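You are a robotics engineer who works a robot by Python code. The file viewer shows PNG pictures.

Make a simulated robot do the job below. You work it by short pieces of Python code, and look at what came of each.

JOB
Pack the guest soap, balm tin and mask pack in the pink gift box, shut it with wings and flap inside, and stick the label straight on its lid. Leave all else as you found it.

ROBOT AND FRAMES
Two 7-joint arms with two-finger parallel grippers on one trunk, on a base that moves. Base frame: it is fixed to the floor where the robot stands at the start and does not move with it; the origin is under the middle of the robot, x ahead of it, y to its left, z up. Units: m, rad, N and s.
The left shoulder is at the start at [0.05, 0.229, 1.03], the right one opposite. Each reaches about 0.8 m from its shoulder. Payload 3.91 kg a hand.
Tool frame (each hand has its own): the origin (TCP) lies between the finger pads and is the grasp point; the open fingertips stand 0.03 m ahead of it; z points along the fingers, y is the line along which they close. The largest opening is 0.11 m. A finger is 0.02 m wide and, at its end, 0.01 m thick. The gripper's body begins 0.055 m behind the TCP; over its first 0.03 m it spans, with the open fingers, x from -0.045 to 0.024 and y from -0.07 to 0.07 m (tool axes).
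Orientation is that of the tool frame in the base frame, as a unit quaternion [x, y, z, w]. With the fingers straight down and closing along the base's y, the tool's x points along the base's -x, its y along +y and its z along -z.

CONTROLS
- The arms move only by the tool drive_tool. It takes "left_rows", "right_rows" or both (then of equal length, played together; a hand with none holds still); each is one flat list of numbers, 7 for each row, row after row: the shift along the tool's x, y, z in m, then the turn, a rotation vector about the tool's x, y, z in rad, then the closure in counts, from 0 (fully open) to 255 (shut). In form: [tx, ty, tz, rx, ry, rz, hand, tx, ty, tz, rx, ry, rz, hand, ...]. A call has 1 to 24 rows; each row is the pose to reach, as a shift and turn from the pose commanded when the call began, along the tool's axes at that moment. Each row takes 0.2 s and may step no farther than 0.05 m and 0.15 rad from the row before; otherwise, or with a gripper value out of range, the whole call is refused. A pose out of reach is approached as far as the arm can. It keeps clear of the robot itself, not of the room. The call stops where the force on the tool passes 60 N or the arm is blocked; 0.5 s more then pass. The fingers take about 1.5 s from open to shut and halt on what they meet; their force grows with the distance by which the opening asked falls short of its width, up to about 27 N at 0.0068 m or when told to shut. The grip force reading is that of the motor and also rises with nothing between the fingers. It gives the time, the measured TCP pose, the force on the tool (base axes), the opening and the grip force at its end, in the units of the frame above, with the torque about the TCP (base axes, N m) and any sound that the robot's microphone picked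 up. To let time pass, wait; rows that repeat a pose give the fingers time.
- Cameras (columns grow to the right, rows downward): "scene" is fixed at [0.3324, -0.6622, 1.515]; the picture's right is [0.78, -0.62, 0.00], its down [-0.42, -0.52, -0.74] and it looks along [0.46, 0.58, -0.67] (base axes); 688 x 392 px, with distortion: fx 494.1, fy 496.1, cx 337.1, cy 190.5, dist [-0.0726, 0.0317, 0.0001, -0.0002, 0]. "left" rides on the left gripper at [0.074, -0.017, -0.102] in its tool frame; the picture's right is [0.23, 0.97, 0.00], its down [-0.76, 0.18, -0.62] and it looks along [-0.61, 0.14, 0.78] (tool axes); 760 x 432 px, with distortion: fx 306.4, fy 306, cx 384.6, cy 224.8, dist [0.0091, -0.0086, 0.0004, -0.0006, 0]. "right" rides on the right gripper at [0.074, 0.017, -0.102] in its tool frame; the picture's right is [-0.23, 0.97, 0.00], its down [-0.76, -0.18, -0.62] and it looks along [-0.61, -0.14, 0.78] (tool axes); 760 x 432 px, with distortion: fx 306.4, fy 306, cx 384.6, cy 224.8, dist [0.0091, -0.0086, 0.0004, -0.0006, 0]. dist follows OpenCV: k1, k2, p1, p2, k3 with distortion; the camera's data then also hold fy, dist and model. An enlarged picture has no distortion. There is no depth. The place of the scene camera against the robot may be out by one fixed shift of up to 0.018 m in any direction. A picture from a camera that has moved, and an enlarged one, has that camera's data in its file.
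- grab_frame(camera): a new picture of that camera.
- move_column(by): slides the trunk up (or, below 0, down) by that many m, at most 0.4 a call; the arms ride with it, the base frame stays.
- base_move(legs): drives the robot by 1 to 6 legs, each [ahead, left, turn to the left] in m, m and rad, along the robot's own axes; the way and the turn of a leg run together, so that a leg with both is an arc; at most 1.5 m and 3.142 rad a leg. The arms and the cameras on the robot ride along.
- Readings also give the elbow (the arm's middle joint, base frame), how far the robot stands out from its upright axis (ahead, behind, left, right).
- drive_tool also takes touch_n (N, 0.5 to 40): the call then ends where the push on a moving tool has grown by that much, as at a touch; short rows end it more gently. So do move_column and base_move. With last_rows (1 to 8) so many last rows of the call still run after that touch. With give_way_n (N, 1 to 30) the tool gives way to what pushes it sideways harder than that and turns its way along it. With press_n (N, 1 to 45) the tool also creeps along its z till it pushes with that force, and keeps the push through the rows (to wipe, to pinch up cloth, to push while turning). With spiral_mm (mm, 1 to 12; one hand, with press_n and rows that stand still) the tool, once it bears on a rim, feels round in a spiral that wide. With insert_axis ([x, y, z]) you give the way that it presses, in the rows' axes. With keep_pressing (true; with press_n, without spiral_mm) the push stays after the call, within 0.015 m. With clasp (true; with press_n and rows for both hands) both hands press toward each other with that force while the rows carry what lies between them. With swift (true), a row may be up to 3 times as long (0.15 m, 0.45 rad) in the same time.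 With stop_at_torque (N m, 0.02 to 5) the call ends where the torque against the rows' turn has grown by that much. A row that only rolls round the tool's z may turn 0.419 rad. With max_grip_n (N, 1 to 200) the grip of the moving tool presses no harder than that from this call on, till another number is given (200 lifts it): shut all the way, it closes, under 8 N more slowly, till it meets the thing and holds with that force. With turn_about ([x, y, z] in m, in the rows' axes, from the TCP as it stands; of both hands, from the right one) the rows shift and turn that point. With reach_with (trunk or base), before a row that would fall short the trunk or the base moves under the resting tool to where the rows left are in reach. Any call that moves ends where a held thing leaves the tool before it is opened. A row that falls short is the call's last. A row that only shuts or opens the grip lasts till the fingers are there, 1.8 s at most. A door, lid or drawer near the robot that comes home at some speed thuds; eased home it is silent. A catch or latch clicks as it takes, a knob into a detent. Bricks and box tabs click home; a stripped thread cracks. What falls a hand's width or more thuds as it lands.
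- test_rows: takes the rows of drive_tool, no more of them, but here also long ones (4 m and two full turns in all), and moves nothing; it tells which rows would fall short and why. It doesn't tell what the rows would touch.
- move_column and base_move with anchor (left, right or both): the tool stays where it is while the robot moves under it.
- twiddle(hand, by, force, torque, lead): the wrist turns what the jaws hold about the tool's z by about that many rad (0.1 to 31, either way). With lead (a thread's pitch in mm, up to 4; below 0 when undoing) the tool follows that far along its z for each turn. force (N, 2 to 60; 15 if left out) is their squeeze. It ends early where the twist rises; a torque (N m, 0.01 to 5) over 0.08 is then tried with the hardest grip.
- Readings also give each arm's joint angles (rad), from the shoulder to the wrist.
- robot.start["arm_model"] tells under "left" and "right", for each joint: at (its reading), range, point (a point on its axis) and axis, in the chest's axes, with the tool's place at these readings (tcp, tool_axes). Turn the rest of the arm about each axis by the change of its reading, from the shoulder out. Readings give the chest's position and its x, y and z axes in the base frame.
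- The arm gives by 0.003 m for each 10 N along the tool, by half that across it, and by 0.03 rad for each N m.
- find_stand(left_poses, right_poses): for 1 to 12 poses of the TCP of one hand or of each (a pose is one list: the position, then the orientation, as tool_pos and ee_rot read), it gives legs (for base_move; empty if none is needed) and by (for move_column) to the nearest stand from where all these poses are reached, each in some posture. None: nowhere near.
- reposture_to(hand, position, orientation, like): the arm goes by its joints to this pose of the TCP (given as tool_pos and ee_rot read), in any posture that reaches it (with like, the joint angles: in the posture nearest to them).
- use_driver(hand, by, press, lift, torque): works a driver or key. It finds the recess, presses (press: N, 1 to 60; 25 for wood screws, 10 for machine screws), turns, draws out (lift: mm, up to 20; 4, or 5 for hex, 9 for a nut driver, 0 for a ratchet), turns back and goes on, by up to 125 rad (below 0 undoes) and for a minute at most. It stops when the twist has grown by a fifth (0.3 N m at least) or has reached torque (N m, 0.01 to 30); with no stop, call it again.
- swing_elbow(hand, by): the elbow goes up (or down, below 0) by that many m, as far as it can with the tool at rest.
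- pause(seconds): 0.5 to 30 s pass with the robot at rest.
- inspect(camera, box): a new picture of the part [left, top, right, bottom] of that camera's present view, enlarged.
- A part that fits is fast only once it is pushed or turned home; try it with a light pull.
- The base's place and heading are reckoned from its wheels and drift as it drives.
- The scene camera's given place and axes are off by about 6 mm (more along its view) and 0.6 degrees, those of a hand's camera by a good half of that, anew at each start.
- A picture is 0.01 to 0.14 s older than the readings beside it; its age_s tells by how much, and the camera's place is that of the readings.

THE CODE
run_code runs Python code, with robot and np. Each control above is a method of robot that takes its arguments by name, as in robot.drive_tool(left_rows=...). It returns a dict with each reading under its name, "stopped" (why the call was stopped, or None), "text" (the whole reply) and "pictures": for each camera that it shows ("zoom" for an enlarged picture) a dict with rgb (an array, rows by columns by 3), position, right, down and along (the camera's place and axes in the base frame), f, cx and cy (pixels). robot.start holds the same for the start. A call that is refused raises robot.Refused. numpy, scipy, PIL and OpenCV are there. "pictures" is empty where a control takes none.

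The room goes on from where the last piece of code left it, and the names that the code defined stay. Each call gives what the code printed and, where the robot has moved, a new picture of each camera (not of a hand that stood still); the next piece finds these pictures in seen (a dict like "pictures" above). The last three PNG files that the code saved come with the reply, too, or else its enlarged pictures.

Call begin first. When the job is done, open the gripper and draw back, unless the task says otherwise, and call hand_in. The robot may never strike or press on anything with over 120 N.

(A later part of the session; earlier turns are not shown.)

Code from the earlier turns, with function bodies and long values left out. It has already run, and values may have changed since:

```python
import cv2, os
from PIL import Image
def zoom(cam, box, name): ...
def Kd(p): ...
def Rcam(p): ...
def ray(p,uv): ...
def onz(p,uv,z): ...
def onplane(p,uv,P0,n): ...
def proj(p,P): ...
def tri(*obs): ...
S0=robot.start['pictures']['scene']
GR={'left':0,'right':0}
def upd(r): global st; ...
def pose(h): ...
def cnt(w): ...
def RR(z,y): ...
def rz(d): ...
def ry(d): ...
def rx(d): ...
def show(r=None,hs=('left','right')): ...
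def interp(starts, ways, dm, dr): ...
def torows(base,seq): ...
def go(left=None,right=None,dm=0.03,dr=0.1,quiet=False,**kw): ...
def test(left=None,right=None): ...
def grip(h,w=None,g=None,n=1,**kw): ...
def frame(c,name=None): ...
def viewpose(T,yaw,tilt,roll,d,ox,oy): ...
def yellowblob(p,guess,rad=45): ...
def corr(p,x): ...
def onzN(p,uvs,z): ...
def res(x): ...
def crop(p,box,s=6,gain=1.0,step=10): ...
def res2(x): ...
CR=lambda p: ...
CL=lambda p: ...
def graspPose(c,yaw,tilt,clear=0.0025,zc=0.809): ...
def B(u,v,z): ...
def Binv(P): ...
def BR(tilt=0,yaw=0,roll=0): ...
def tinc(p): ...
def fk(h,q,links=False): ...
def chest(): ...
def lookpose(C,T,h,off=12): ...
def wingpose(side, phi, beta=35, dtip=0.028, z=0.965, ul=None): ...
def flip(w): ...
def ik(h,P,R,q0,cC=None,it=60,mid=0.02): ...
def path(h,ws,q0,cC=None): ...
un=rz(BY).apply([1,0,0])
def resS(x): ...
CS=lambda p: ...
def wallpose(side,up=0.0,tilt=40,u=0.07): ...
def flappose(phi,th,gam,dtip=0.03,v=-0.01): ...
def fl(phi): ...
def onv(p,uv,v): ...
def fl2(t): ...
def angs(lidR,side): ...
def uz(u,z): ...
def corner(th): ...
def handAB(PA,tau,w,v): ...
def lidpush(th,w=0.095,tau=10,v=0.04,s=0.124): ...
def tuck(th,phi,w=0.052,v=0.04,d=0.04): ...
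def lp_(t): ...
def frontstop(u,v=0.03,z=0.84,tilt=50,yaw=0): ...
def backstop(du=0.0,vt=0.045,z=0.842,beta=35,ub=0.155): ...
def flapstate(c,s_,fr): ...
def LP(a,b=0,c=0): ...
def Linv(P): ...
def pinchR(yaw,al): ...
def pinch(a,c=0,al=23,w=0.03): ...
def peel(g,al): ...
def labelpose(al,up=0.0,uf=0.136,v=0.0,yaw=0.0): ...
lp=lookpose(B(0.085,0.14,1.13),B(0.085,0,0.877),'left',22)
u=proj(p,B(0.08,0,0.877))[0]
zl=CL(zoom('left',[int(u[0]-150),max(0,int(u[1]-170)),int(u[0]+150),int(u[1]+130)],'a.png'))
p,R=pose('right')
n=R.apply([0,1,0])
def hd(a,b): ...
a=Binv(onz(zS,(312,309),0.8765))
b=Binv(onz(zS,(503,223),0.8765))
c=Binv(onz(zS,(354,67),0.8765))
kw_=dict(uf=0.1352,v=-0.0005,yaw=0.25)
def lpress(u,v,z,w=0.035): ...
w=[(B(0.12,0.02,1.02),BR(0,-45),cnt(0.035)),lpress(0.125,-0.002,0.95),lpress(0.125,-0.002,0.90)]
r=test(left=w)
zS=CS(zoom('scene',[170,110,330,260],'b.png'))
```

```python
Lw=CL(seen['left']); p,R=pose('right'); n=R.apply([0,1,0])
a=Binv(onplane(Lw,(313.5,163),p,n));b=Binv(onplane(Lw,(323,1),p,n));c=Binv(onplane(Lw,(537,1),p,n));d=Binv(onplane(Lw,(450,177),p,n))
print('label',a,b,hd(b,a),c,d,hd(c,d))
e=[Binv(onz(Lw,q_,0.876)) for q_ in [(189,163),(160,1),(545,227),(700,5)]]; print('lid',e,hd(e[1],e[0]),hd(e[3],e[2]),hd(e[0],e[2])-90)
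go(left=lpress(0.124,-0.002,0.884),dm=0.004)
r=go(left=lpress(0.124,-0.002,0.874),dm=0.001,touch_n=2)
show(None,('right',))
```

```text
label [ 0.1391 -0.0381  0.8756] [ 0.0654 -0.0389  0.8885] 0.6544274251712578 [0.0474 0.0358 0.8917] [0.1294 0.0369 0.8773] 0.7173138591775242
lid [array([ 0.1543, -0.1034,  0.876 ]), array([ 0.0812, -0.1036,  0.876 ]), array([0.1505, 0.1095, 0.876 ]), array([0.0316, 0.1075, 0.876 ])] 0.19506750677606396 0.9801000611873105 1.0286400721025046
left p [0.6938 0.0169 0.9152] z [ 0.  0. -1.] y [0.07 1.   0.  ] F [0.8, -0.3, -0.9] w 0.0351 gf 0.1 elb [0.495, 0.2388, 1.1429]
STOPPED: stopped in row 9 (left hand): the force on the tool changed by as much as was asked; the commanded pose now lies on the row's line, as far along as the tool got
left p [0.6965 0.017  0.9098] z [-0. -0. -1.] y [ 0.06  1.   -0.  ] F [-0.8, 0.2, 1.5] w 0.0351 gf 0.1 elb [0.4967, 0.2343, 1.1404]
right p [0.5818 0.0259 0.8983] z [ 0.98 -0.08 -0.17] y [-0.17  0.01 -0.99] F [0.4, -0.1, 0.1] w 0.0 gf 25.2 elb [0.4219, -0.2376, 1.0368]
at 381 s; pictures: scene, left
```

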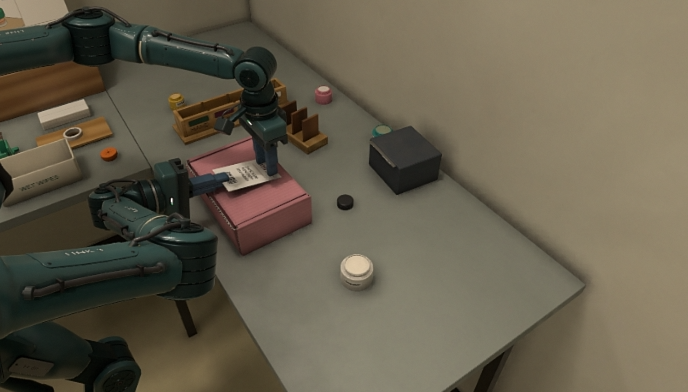

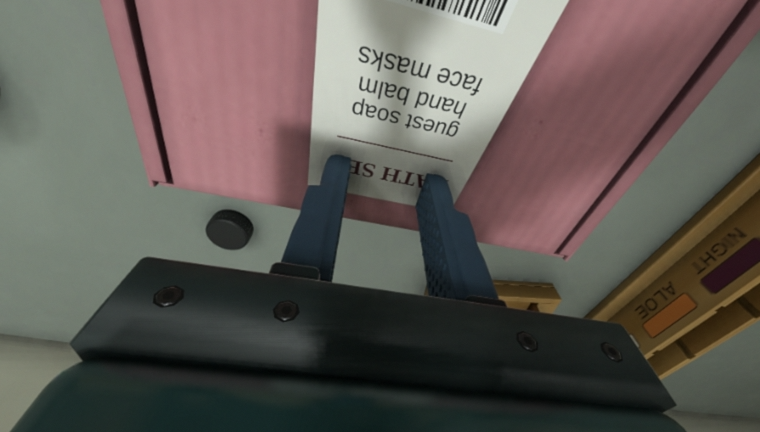

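```python
g=int(round(GR['left']))
r=upd(robot.drive_tool(left_rows=[0,0,0,0,0,0,g]*5,press_n=4,keep_pressing=True)); show(r)
grip('right',w=0.005,n=2)
p,R=pose('right')
go(right=(p-un*0.008+[0,0,0.0005],R),dm=0.002); show(None,('left',))
zoom('scene',[170,110,330,260],'a.png')
go(right=(p-un*0.03+[0,0,0.0005],R),dm=0.002); show(None,('left',))
zS=CS(zoom('scene',[170,110,330,260],'b.png')); frame('left','c.png');
```

```text
left p [0.6965 0.017  0.9096] z [-0. -0. -1.] y [ 0.06  1.   -0.  ] F [-0.1, -0.4, 4.7] w 0.0351 gf 0.1 elb [0.4913, 0.2349, 1.1427]
right p [0.5818 0.0259 0.8982] z [ 0.98 -0.07 -0.17] y [-0.17  0.01 -0.98] F [0.1, -0.4, -0.8] w 0.0 gf 26.0 elb [0.4219, -0.2376, 1.0368]
right p [0.5816 0.0259 0.8983] z [ 0.98 -0.07 -0.17] y [-0.17  0.01 -0.98] F [0.6, 0.2, -0.8] w 0.0062 gf 0.1 elb [0.4219, -0.2376, 1.0368]
right p [0.5735 0.0271 0.8988] z [ 0.98 -0.07 -0.17] y [-0.17  0.01 -0.98] F [0.0, -0.6, -0.6] w 0.0062 gf 1.1 elb [0.4216, -0.2377, 1.0352]
left p [0.6956 0.0173 0.9086] z [-0. -0. -1.] y [ 0.06  1.   -0.  ] F [0.5, 0.6, 3.2] w 0.0351 gf 0.0 elb [0.4907, 0.2341, 1.1398]
right p [0.5513 0.0292 0.8991] z [ 0.98 -0.07 -0.17] y [-0.17  0.01 -0.98] F [0.5, -0.5, -0.4] w 0.0061 gf 0.1 elb [0.4198, -0.238, 1.0317]
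left p [0.6963 0.0172 0.9072] z [-0. -0. -1.] y [ 0.06  1.   -0.  ] F [-1.8, 1.1, 3.7] w 0.0352 gf 0.3 elb [0.4941, 0.2354, 1.1397]
at 387 s; pictures: scene, right, left, a.png, b.png, c.png
```

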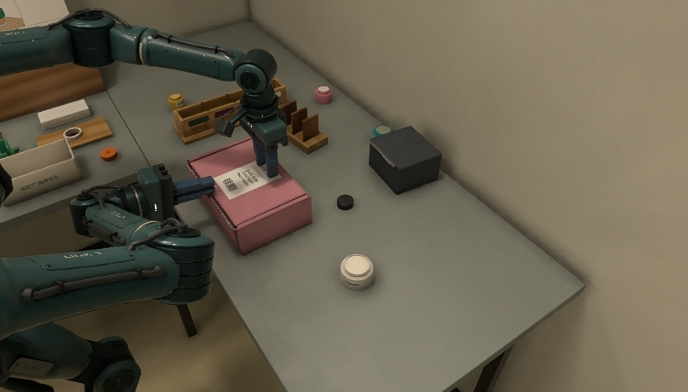

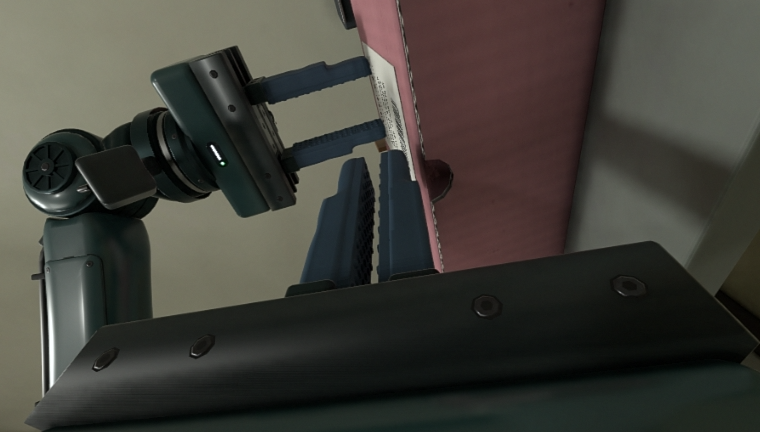

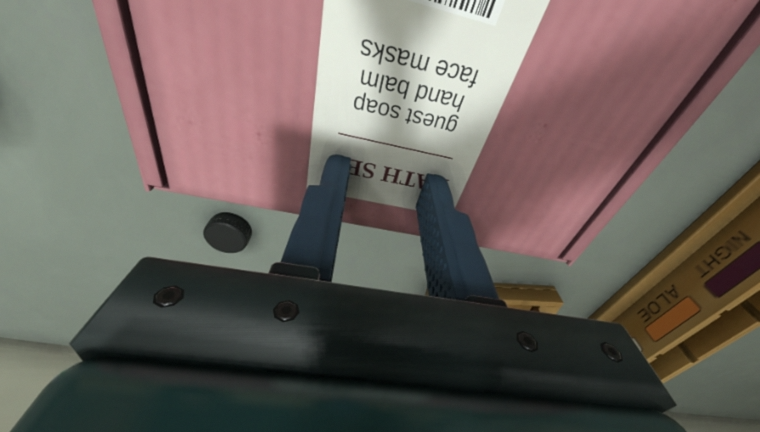

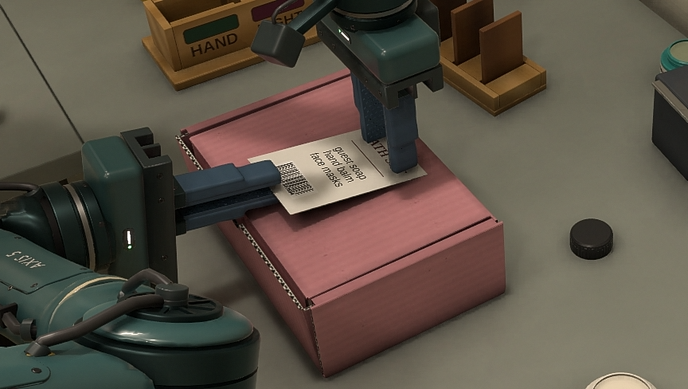

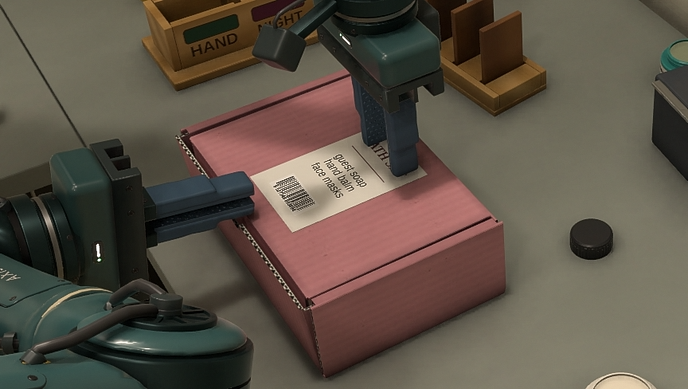

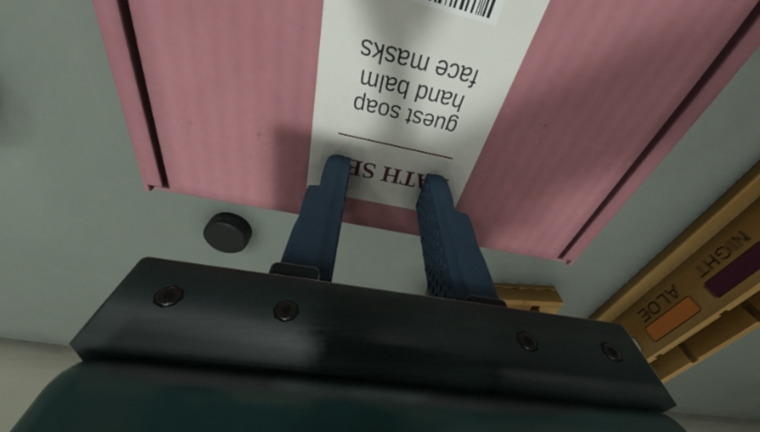

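```python
p,R=pose('right')
go(right=[(p-un*0.012+[0,0,0.01],R),(p+[-0.015,-0.08,0.06],pinchR(10,20)),([0.56,-0.24,1.02],pinchR(25,40))],dm=0.02)
def press(n=8,rows=7):
    g=int(round(GR['left'])); r=upd(robot.drive_tool(left_rows=[0,0,0,0,0,0,g]*rows,press_n=n)); show(r,('left',)); return r
press()
for u_,w_ in [(0.102,0.035),(0.08,0.035),(0.058,0.035),(0.038,0.035)]:
    p,R=pose('left')
    go(left=[(p+[0,0,0.006],R),lpress(u_,-0.001,0.882,w_)],dm=0.008,quiet=True)
    go(left=lpress(u_,-0.001,0.873,w_),dm=0.001,touch_n=2,quiet=True)
    press()
p,R=pose('left'); go(left=(p+[0,0,0.012],R),dm=0.004)
zS=CS(zoom('scene',[170,110,330,260],'a.png'))
```

```text
right p [ 0.5606 -0.2401  1.0209] z [ 0.7   0.33 -0.64] y [-0.58 -0.27 -0.77] F [0.1, 0.0, -0.4] w 0.0061 gf 0.0 elb [0.2878, -0.5552, 1.2227]
left p [0.6963 0.0167 0.9061] z [ 0.   -0.01 -1.  ] y [ 0.07  1.   -0.01] F [0.8, -0.6, 8.1] w 0.035 gf 0.2 elb [0.492, 0.2319, 1.1419]
left p [0.6744 0.0195 0.9055] z [ 0. -0. -1.] y [0.07 1.   0.  ] F [-1.0, 0.4, 7.1] w 0.035 gf 0.0 elb [0.4915, 0.2524, 1.1412]
left p [0.6506 0.0213 0.904 ] z [ 0. -0. -1.] y [0.07 1.   0.  ] F [-2.5, 1.2, 7.9] w 0.035 gf 0.0 elb [0.4848, 0.2679, 1.1358]
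left p [0.6308 0.0223 0.9032] z [ 0. -0. -1.] y [ 0.07  1.   -0.  ] F [-1.4, 1.4, 7.3] w 0.035 gf 0.1 elb [0.4774, 0.28, 1.1358]
left p [0.6104 0.0248 0.9029] z [ 0. -0. -1.] y [ 0.07  1.   -0.  ] F [-0.9, 2.2, 7.0] w 0.035 gf 0.1 elb [0.4742, 0.2912, 1.1333]
left p [0.6106 0.026  0.9109] z [ 0.  0. -1.] y [0.07 1.   0.  ] F [0.7, -0.4, 0.2] w 0.035 gf 0.1 elb [0.4768, 0.2904, 1.1363]
at 411 s; pictures: scene, right, left, a.png
```

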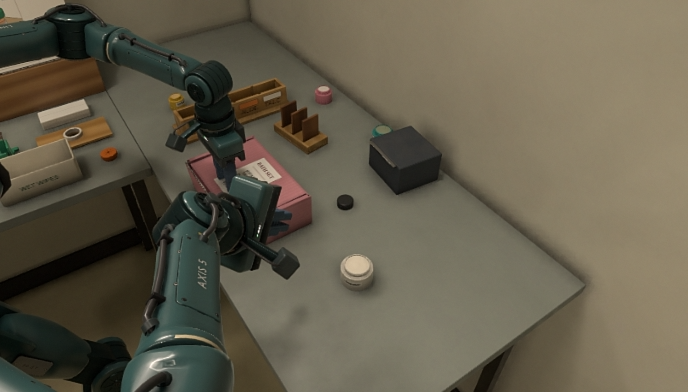

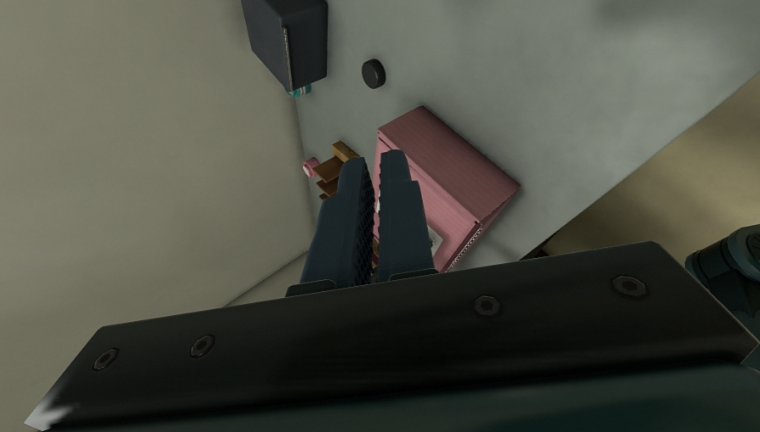

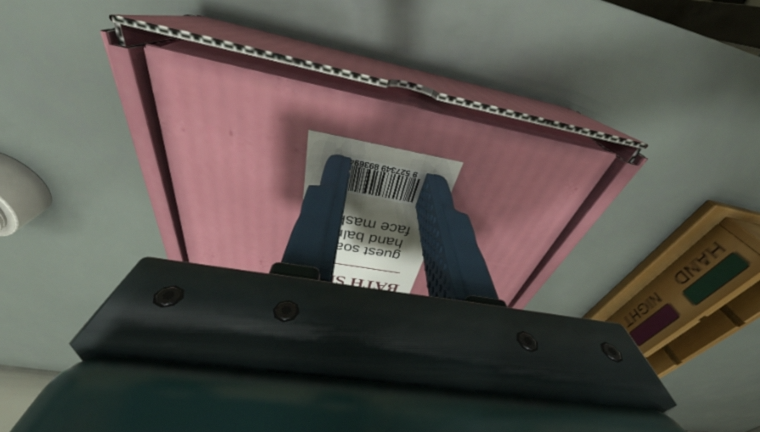

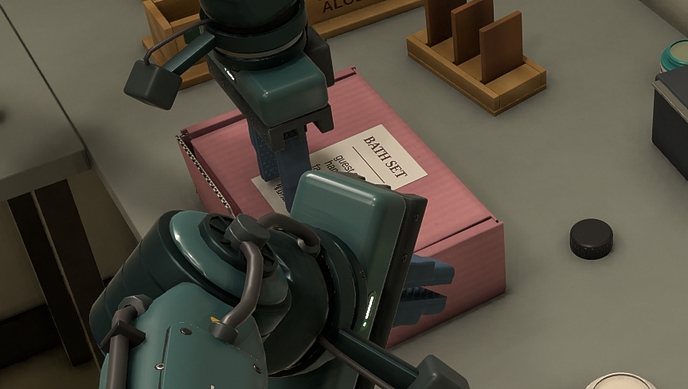

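```python
go(right=([0.52,-0.42,0.98],pinchR(10,45),0),quiet=True)
for w_,us in [(0.052,(0.037,0.06,0.083,0.105,0.126)),(0.0,(0.126,0.103,0.081,0.059,0.037))]:
    p,R=pose('left'); go(left=(np.r_[p[:2],0.916],R),dm=0.008,quiet=True); grip('left',w=w_)
    for u_ in us:
        p,R=pose('left')
        go(left=[(np.r_[p[:2],0.913],R),lpress(u_,-0.001,0.881,w_)],dm=0.008,quiet=True)
        go(left=lpress(u_,-0.001,0.871,w_),dm=0.001,touch_n=2,quiet=True)
        press(8,6)
p,R=pose('left'); go(left=(p+[0,0,0.015],R),dm=0.004)
zS=CS(zoom('scene',[170,110,330,260],'a.png'))
```

```text
left p [0.6103 0.0262 0.9149] z [-0. -0. -1.] y [ 0.07  1.   -0.  ] F [-0.1, 0.8, 0.1] w 0.052 gf 0.1 elb [0.4767, 0.2912, 1.1418]
left p [0.6096 0.0236 0.9032] z [ 0.01 -0.   -1.  ] y [0.08 1.   0.  ] F [-0.2, 0.7, 7.2] w 0.052 gf 0.1 elb [0.4747, 0.2904, 1.1317]
left p [0.6324 0.0232 0.9035] z [ 0. -0. -1.] y [0.07 1.   0.  ] F [-1.6, 1.8, 8.4] w 0.052 gf 0.1 elb [0.479, 0.2792, 1.1324]
left p [0.6547 0.0211 0.9037] z [-0.  0. -1.] y [ 0.07  1.   -0.  ] F [-2.1, 1.6, 7.4] w 0.0517 gf 0.1 elb [0.4845, 0.2637, 1.131]
left p [0.6761 0.0182 0.9051] z [ 0.01 -0.   -1.  ] y [0.07 1.   0.  ] F [-1.4, 1.1, 6.8] w 0.052 gf 0.0 elb [0.4869, 0.2516, 1.13]
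left p [0.6993 0.0182 0.9047] z [ 0. -0. -1.] y [0.07 1.   0.  ] F [-2.7, 1.4, 6.6] w 0.052 gf 0.2 elb [0.4899, 0.2351, 1.1346]
left p [0.6981 0.0183 0.9122] z [-0.  0. -1.] y [0.07 1.   0.  ] F [0.6, 1.0, 0.3] w 0.0 gf 21.1 elb [0.4887, 0.2328, 1.1331]
left p [0.6976 0.0181 0.9047] z [ 0.01 -0.   -1.  ] y [0.07 1.   0.  ] F [-2.0, 1.2, 7.5] w 0.0 gf 21.3 elb [0.4905, 0.2344, 1.1303]
left p [0.676  0.0205 0.9047] z [ 0.  0. -1.] y [0.07 1.   0.  ] F [-1.0, 2.3, 7.7] w 0.0 gf 21.3 elb [0.4873, 0.2511, 1.1254]
left p [0.6507 0.0211 0.9041] z [ 0. -0. -1.] y [ 0.07  1.   -0.  ] F [-1.9, 1.7, 8.6] w 0.0 gf 21.6 elb [0.4794, 0.2684, 1.1224]
left p [0.6312 0.0237 0.9029] z [ 0. -0. -1.] y [ 0.07  1.   -0.  ] F [-1.3, 1.5, 8.2] w 0.0 gf 21.0 elb [0.4756, 0.2794, 1.1184]
left p [0.6101 0.0264 0.9026] z [ 0.01 -0.   -1.  ] y [ 0.07  1.   -0.  ] F [-0.9, 0.8, 8.4] w 0.0 gf 21.3 elb [0.4686, 0.294, 1.1159]
left p [0.6093 0.026  0.9138] z [ 0. -0. -1.] y [ 0.07  1.   -0.  ] F [0.0, -0.1, 0.0] w 0.0 gf 21.1 elb [0.4708, 0.293, 1.1216]
at 463 s; pictures: scene, right, left, a.png
```

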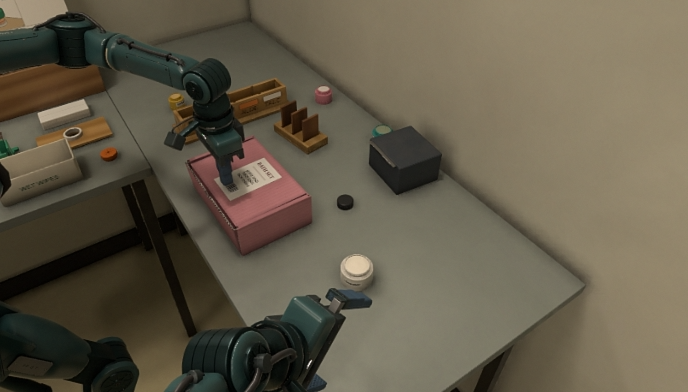

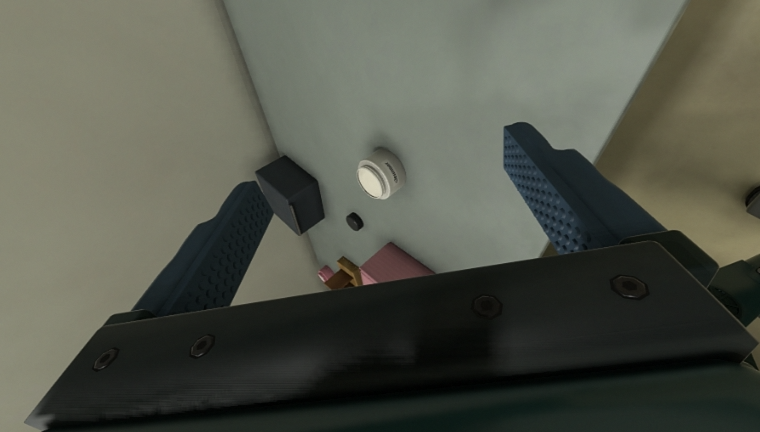

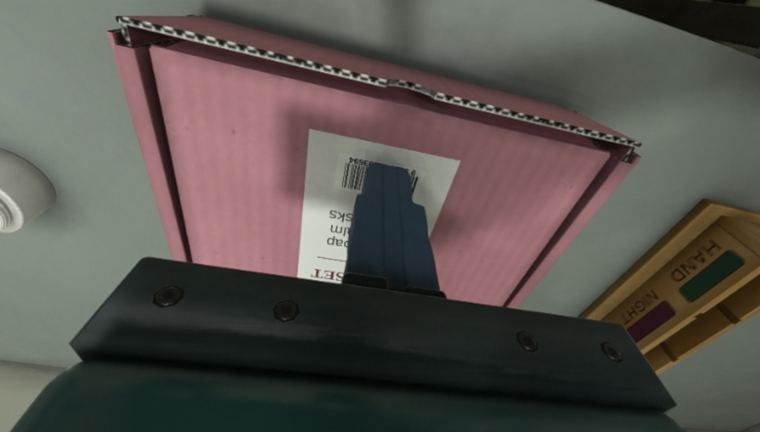

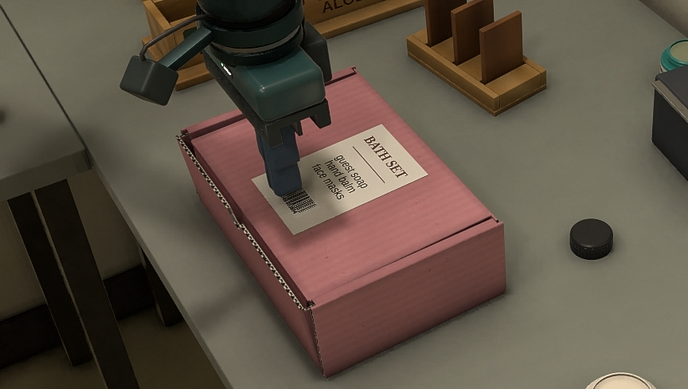

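```python
go(left=lpress(0.081,-0.001,0.884,0),dm=0.008,quiet=True); upd(robot.pause(seconds=0.5))
A=frame('left'); SA=zoom('scene',[180,130,320,260],'a.png')
go(left=lpress(0.081,-0.001,0.871,0),dm=0.001,touch_n=1.5)
rows=[]
for y in (0,0,0,0.001,0.002,0.003,0.004,0.005,0.005): rows+=[0,y,0,0,0,0,255]
r=upd(robot.drive_tool(left_rows=rows,press_n=2.5)); show(r,('left',))
p,R=pose('left'); go(left=[(p+[0,0,0.01],R),lpress(0.081,-0.001,0.884,0)],dm=0.004); upd(robot.pause(seconds=0.5))
Bq=frame('left'); SB=zoom('scene',[180,130,320,260],'b.png')
d=np.abs(SA['rgb'].astype(int)-SB['rgb'].astype(int)).sum(2); Image.fromarray(np.clip(d*2,0,255).astype(np.uint8)).save('c.png')
```

```text
STOPPED: stopped in row 12 (left hand): the force on the tool changed by as much as was asked; the commanded pose now lies on the row's line, as far along as the tool got
left p [0.6543 0.0218 0.9044] z [-0. -0. -1.] y [ 0.07  1.   -0.  ] F [-0.8, -0.1, 0.4] w 0.0 gf 21.6 elb [0.4809, 0.2649, 1.1172]
left p [0.6546 0.0269 0.9045] z [-0. -0. -1.] y [ 0.07  1.   -0.  ] F [-0.6, -1.3, 2.5] w 0.0 gf 21.3 elb [0.48, 0.2699, 1.1141]
left p [0.6537 0.0222 0.9129] z [-0.  0. -1.] y [ 0.07  1.   -0.  ] F [0.0, 1.1, -0.1] w 0.0 gf 20.9 elb [0.4792, 0.265, 1.1225]
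at 472 s; pictures: scene, left, a.png, b.png, c.png
```

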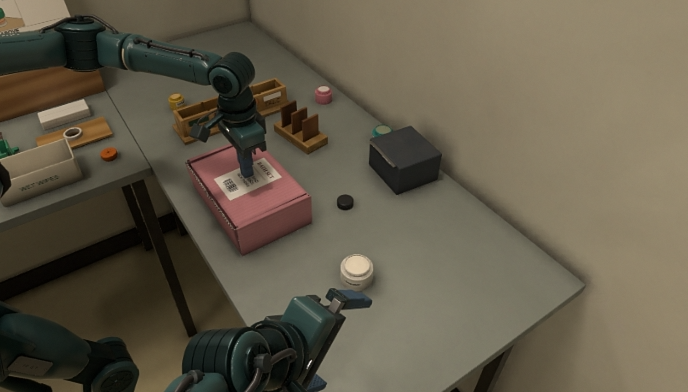

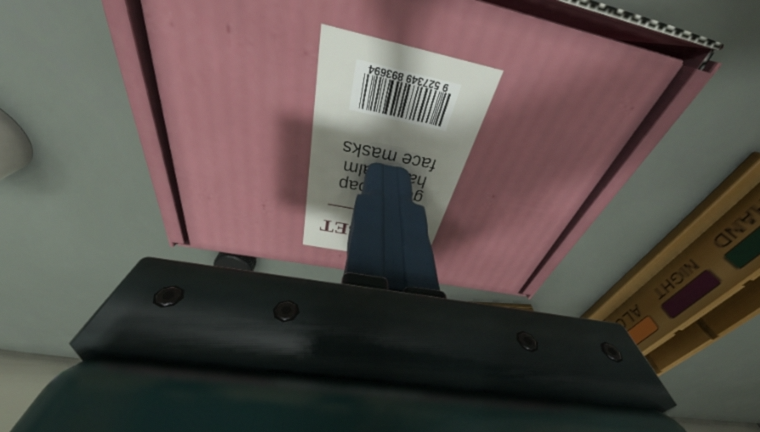

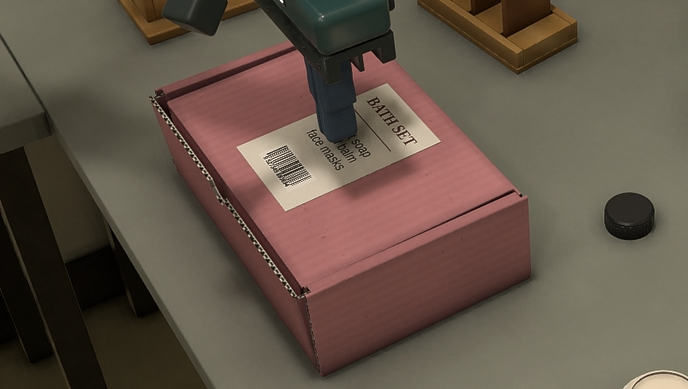

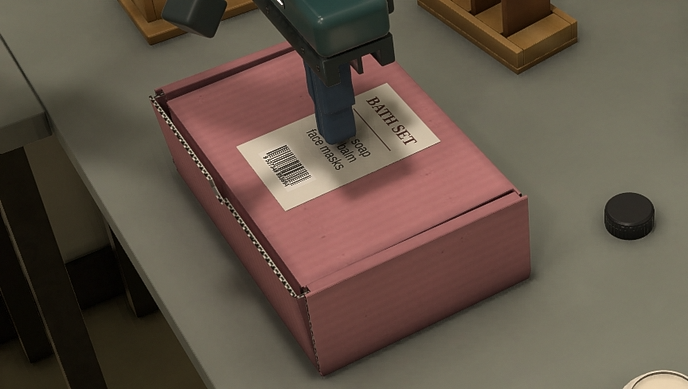

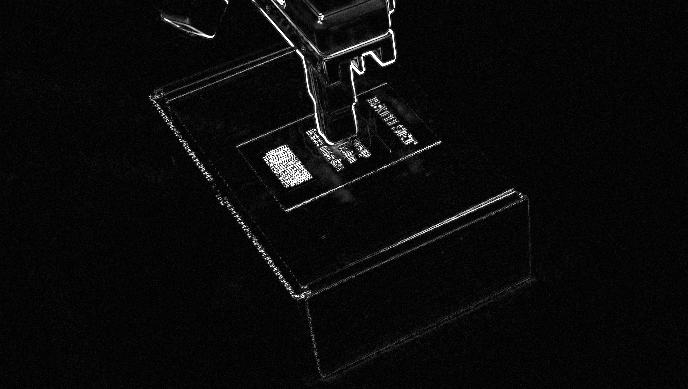

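```python
p,R=pose('left')
go(left=[(p+[0,0,0.05],R,0),(B(0.03,0.0,1.04),BR(0))],dm=0.02)
upd(robot.pause(seconds=25))
p=CL(frame('left')); u=proj(p,B(0.08,0,0.875))[0]; zl=CL(zoom('left',[int(u[0]-170),max(0,int(u[1]-100)),int(u[0]+170),int(u[1]+90)],'a.png'))
hsv=cv2.cvtColor(zl['rgb'],cv2.COLOR_RGB2HSV); m=((hsv[...,1]<50)&(hsv[...,2]>135)).astype(np.uint8)
cs,_=cv2.findContours(m,cv2.RETR_EXTERNAL,cv2.CHAIN_APPROX_NONE); uc=proj(zl,B(0.08,0,0.874))[0]
c=[c for c in cs if cv2.pointPolygonTest(c,(float(uc[0]),float(uc[1])),False)>0]
if c:
    P=np.array([Binv(x) for x in onzN(zl,c[0][:,0],0.874)]); print(cv2.minAreaRect((P[:,:2]*1000).astype(np.float32)))
```

```text
left p [0.6015 0.0256 1.04  ] z [ 0.  0. -1.] y [0.08 1.   0.  ] F [0.7, 0.7, 0.4] w 0.1101 gf 0.0 elb [0.4814, 0.2937, 1.1746]
((80.66817474365234, -1.8493003845214844), (113.37982177734375, 75.44732666015625), 0.8437551259994507)
at 499 s; pictures: scene, left, a.png
```

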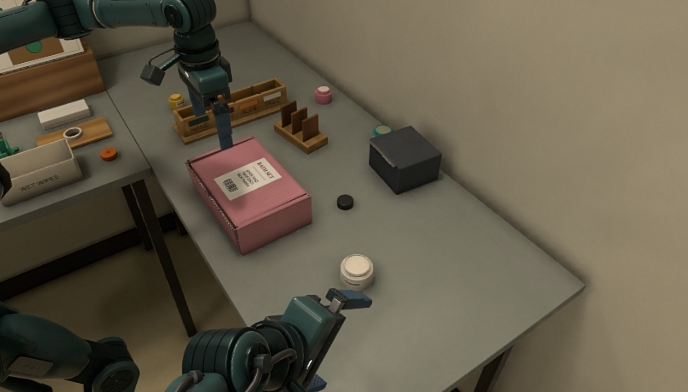

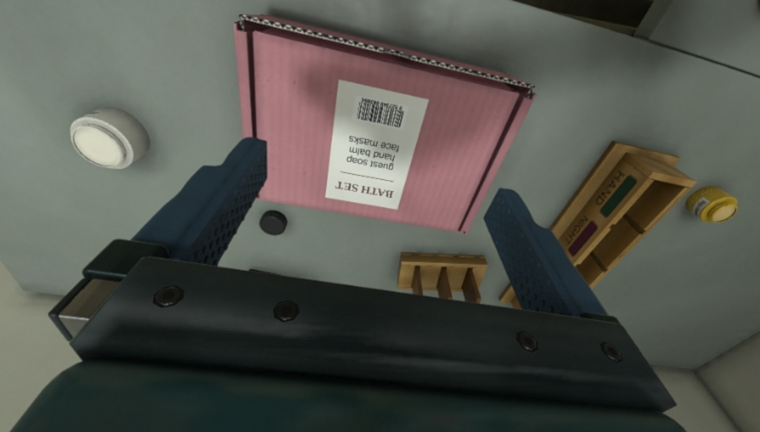

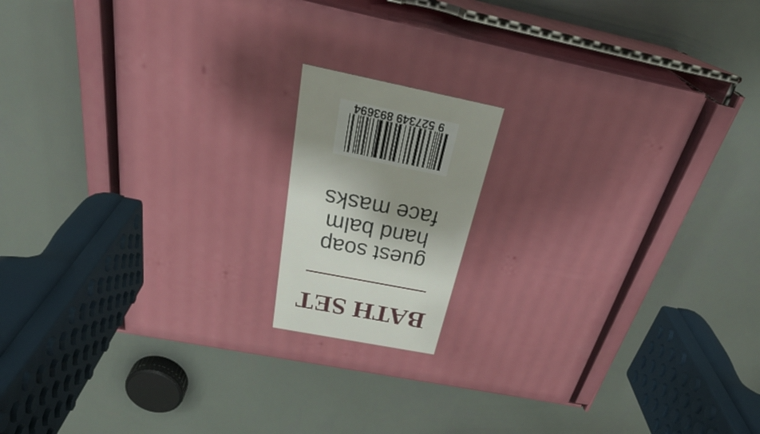

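```python
a=Binv(onz(zl,(126,329),0.8765));b=Binv(onz(zl,(586,408),0.8765)); print('back edge',a,b,hd(a,b)-90)
a=Binv(onz(zl,(744,98),0.8765)); print('left wall',a,hd(a,b))
go(left=([0.47,0.20,1.12],BR(0)),right=([0.46,-0.42,1.06],pinchR(10,50),0),dm=0.03)
F=frame('scene')
d=np.abs(F['rgb'].astype(int)-S0['rgb'].astype(int)).sum(2)
Image.fromarray(np.vstack([F['rgb'],np.repeat(np.clip(d*2,0,255).astype(np.uint8)[...,None],3,2)])).save('a.png')
zoom('scene',[180,130,320,260],'b.png');
```

```text
back edge [ 0.1512 -0.1021  0.8765] [0.1501 0.1175 0.8765] 0.283441510687922
left wall [0.0003 0.1174 0.8765] 0.03978343282378361
left p [0.4688 0.1997 1.1213] z [ 0.  0. -1.] y [0.08 1.   0.  ] F [0.0, -1.0, -0.6] w 0.1101 gf 0.2 elb [0.347, 0.4543, 1.2128]
right p [ 0.4608 -0.4198  1.0606] z [ 0.63  0.11 -0.77] y [-0.75 -0.13 -0.64] F [0.2, 0.8, -0.4] w 0.1098 gf 0.0 elb [0.0728, -0.571, 1.1778]
at 501 s; pictures: scene, right, left, a.png, b.png
```

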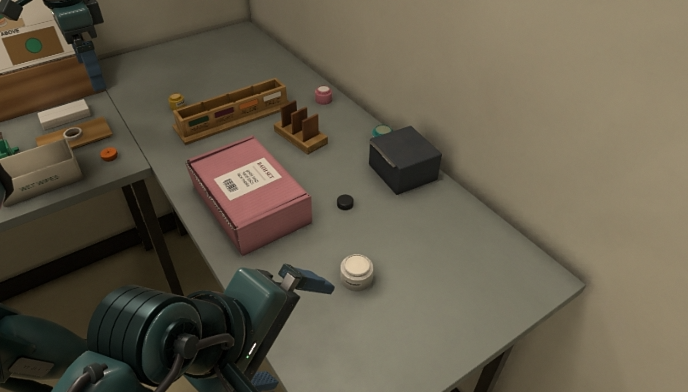

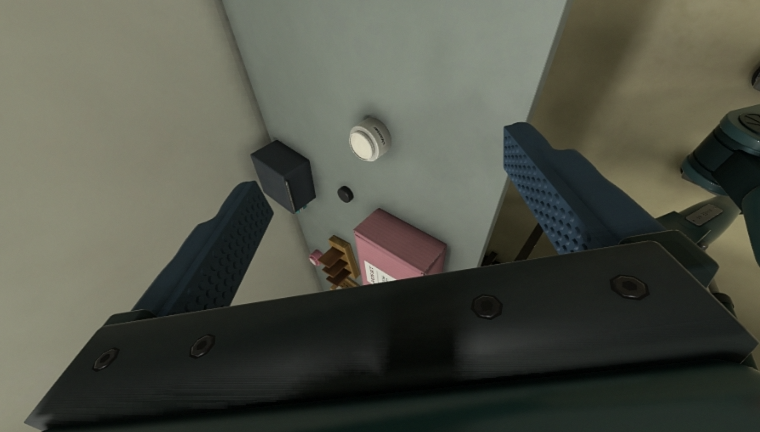

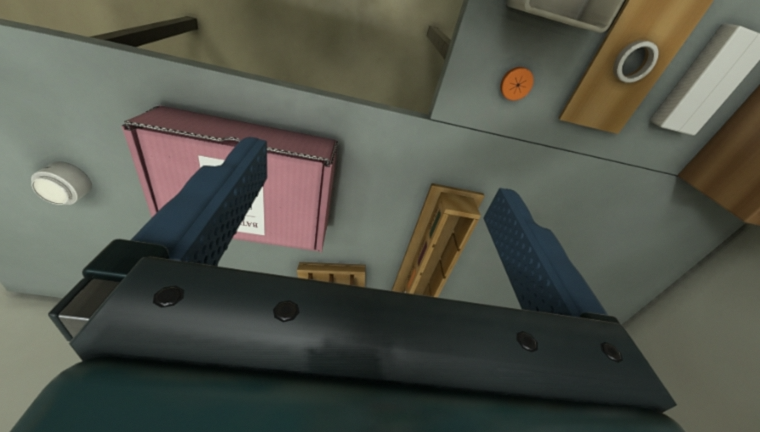

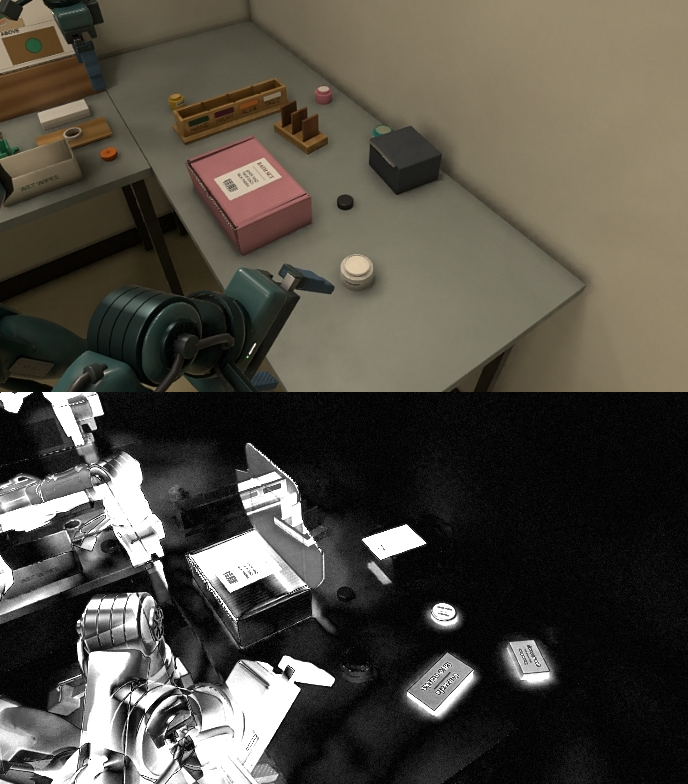

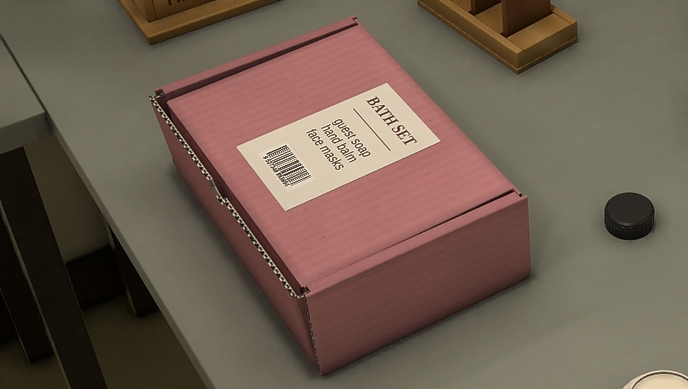

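Request:
hand_in()

```text
Handed in.
```

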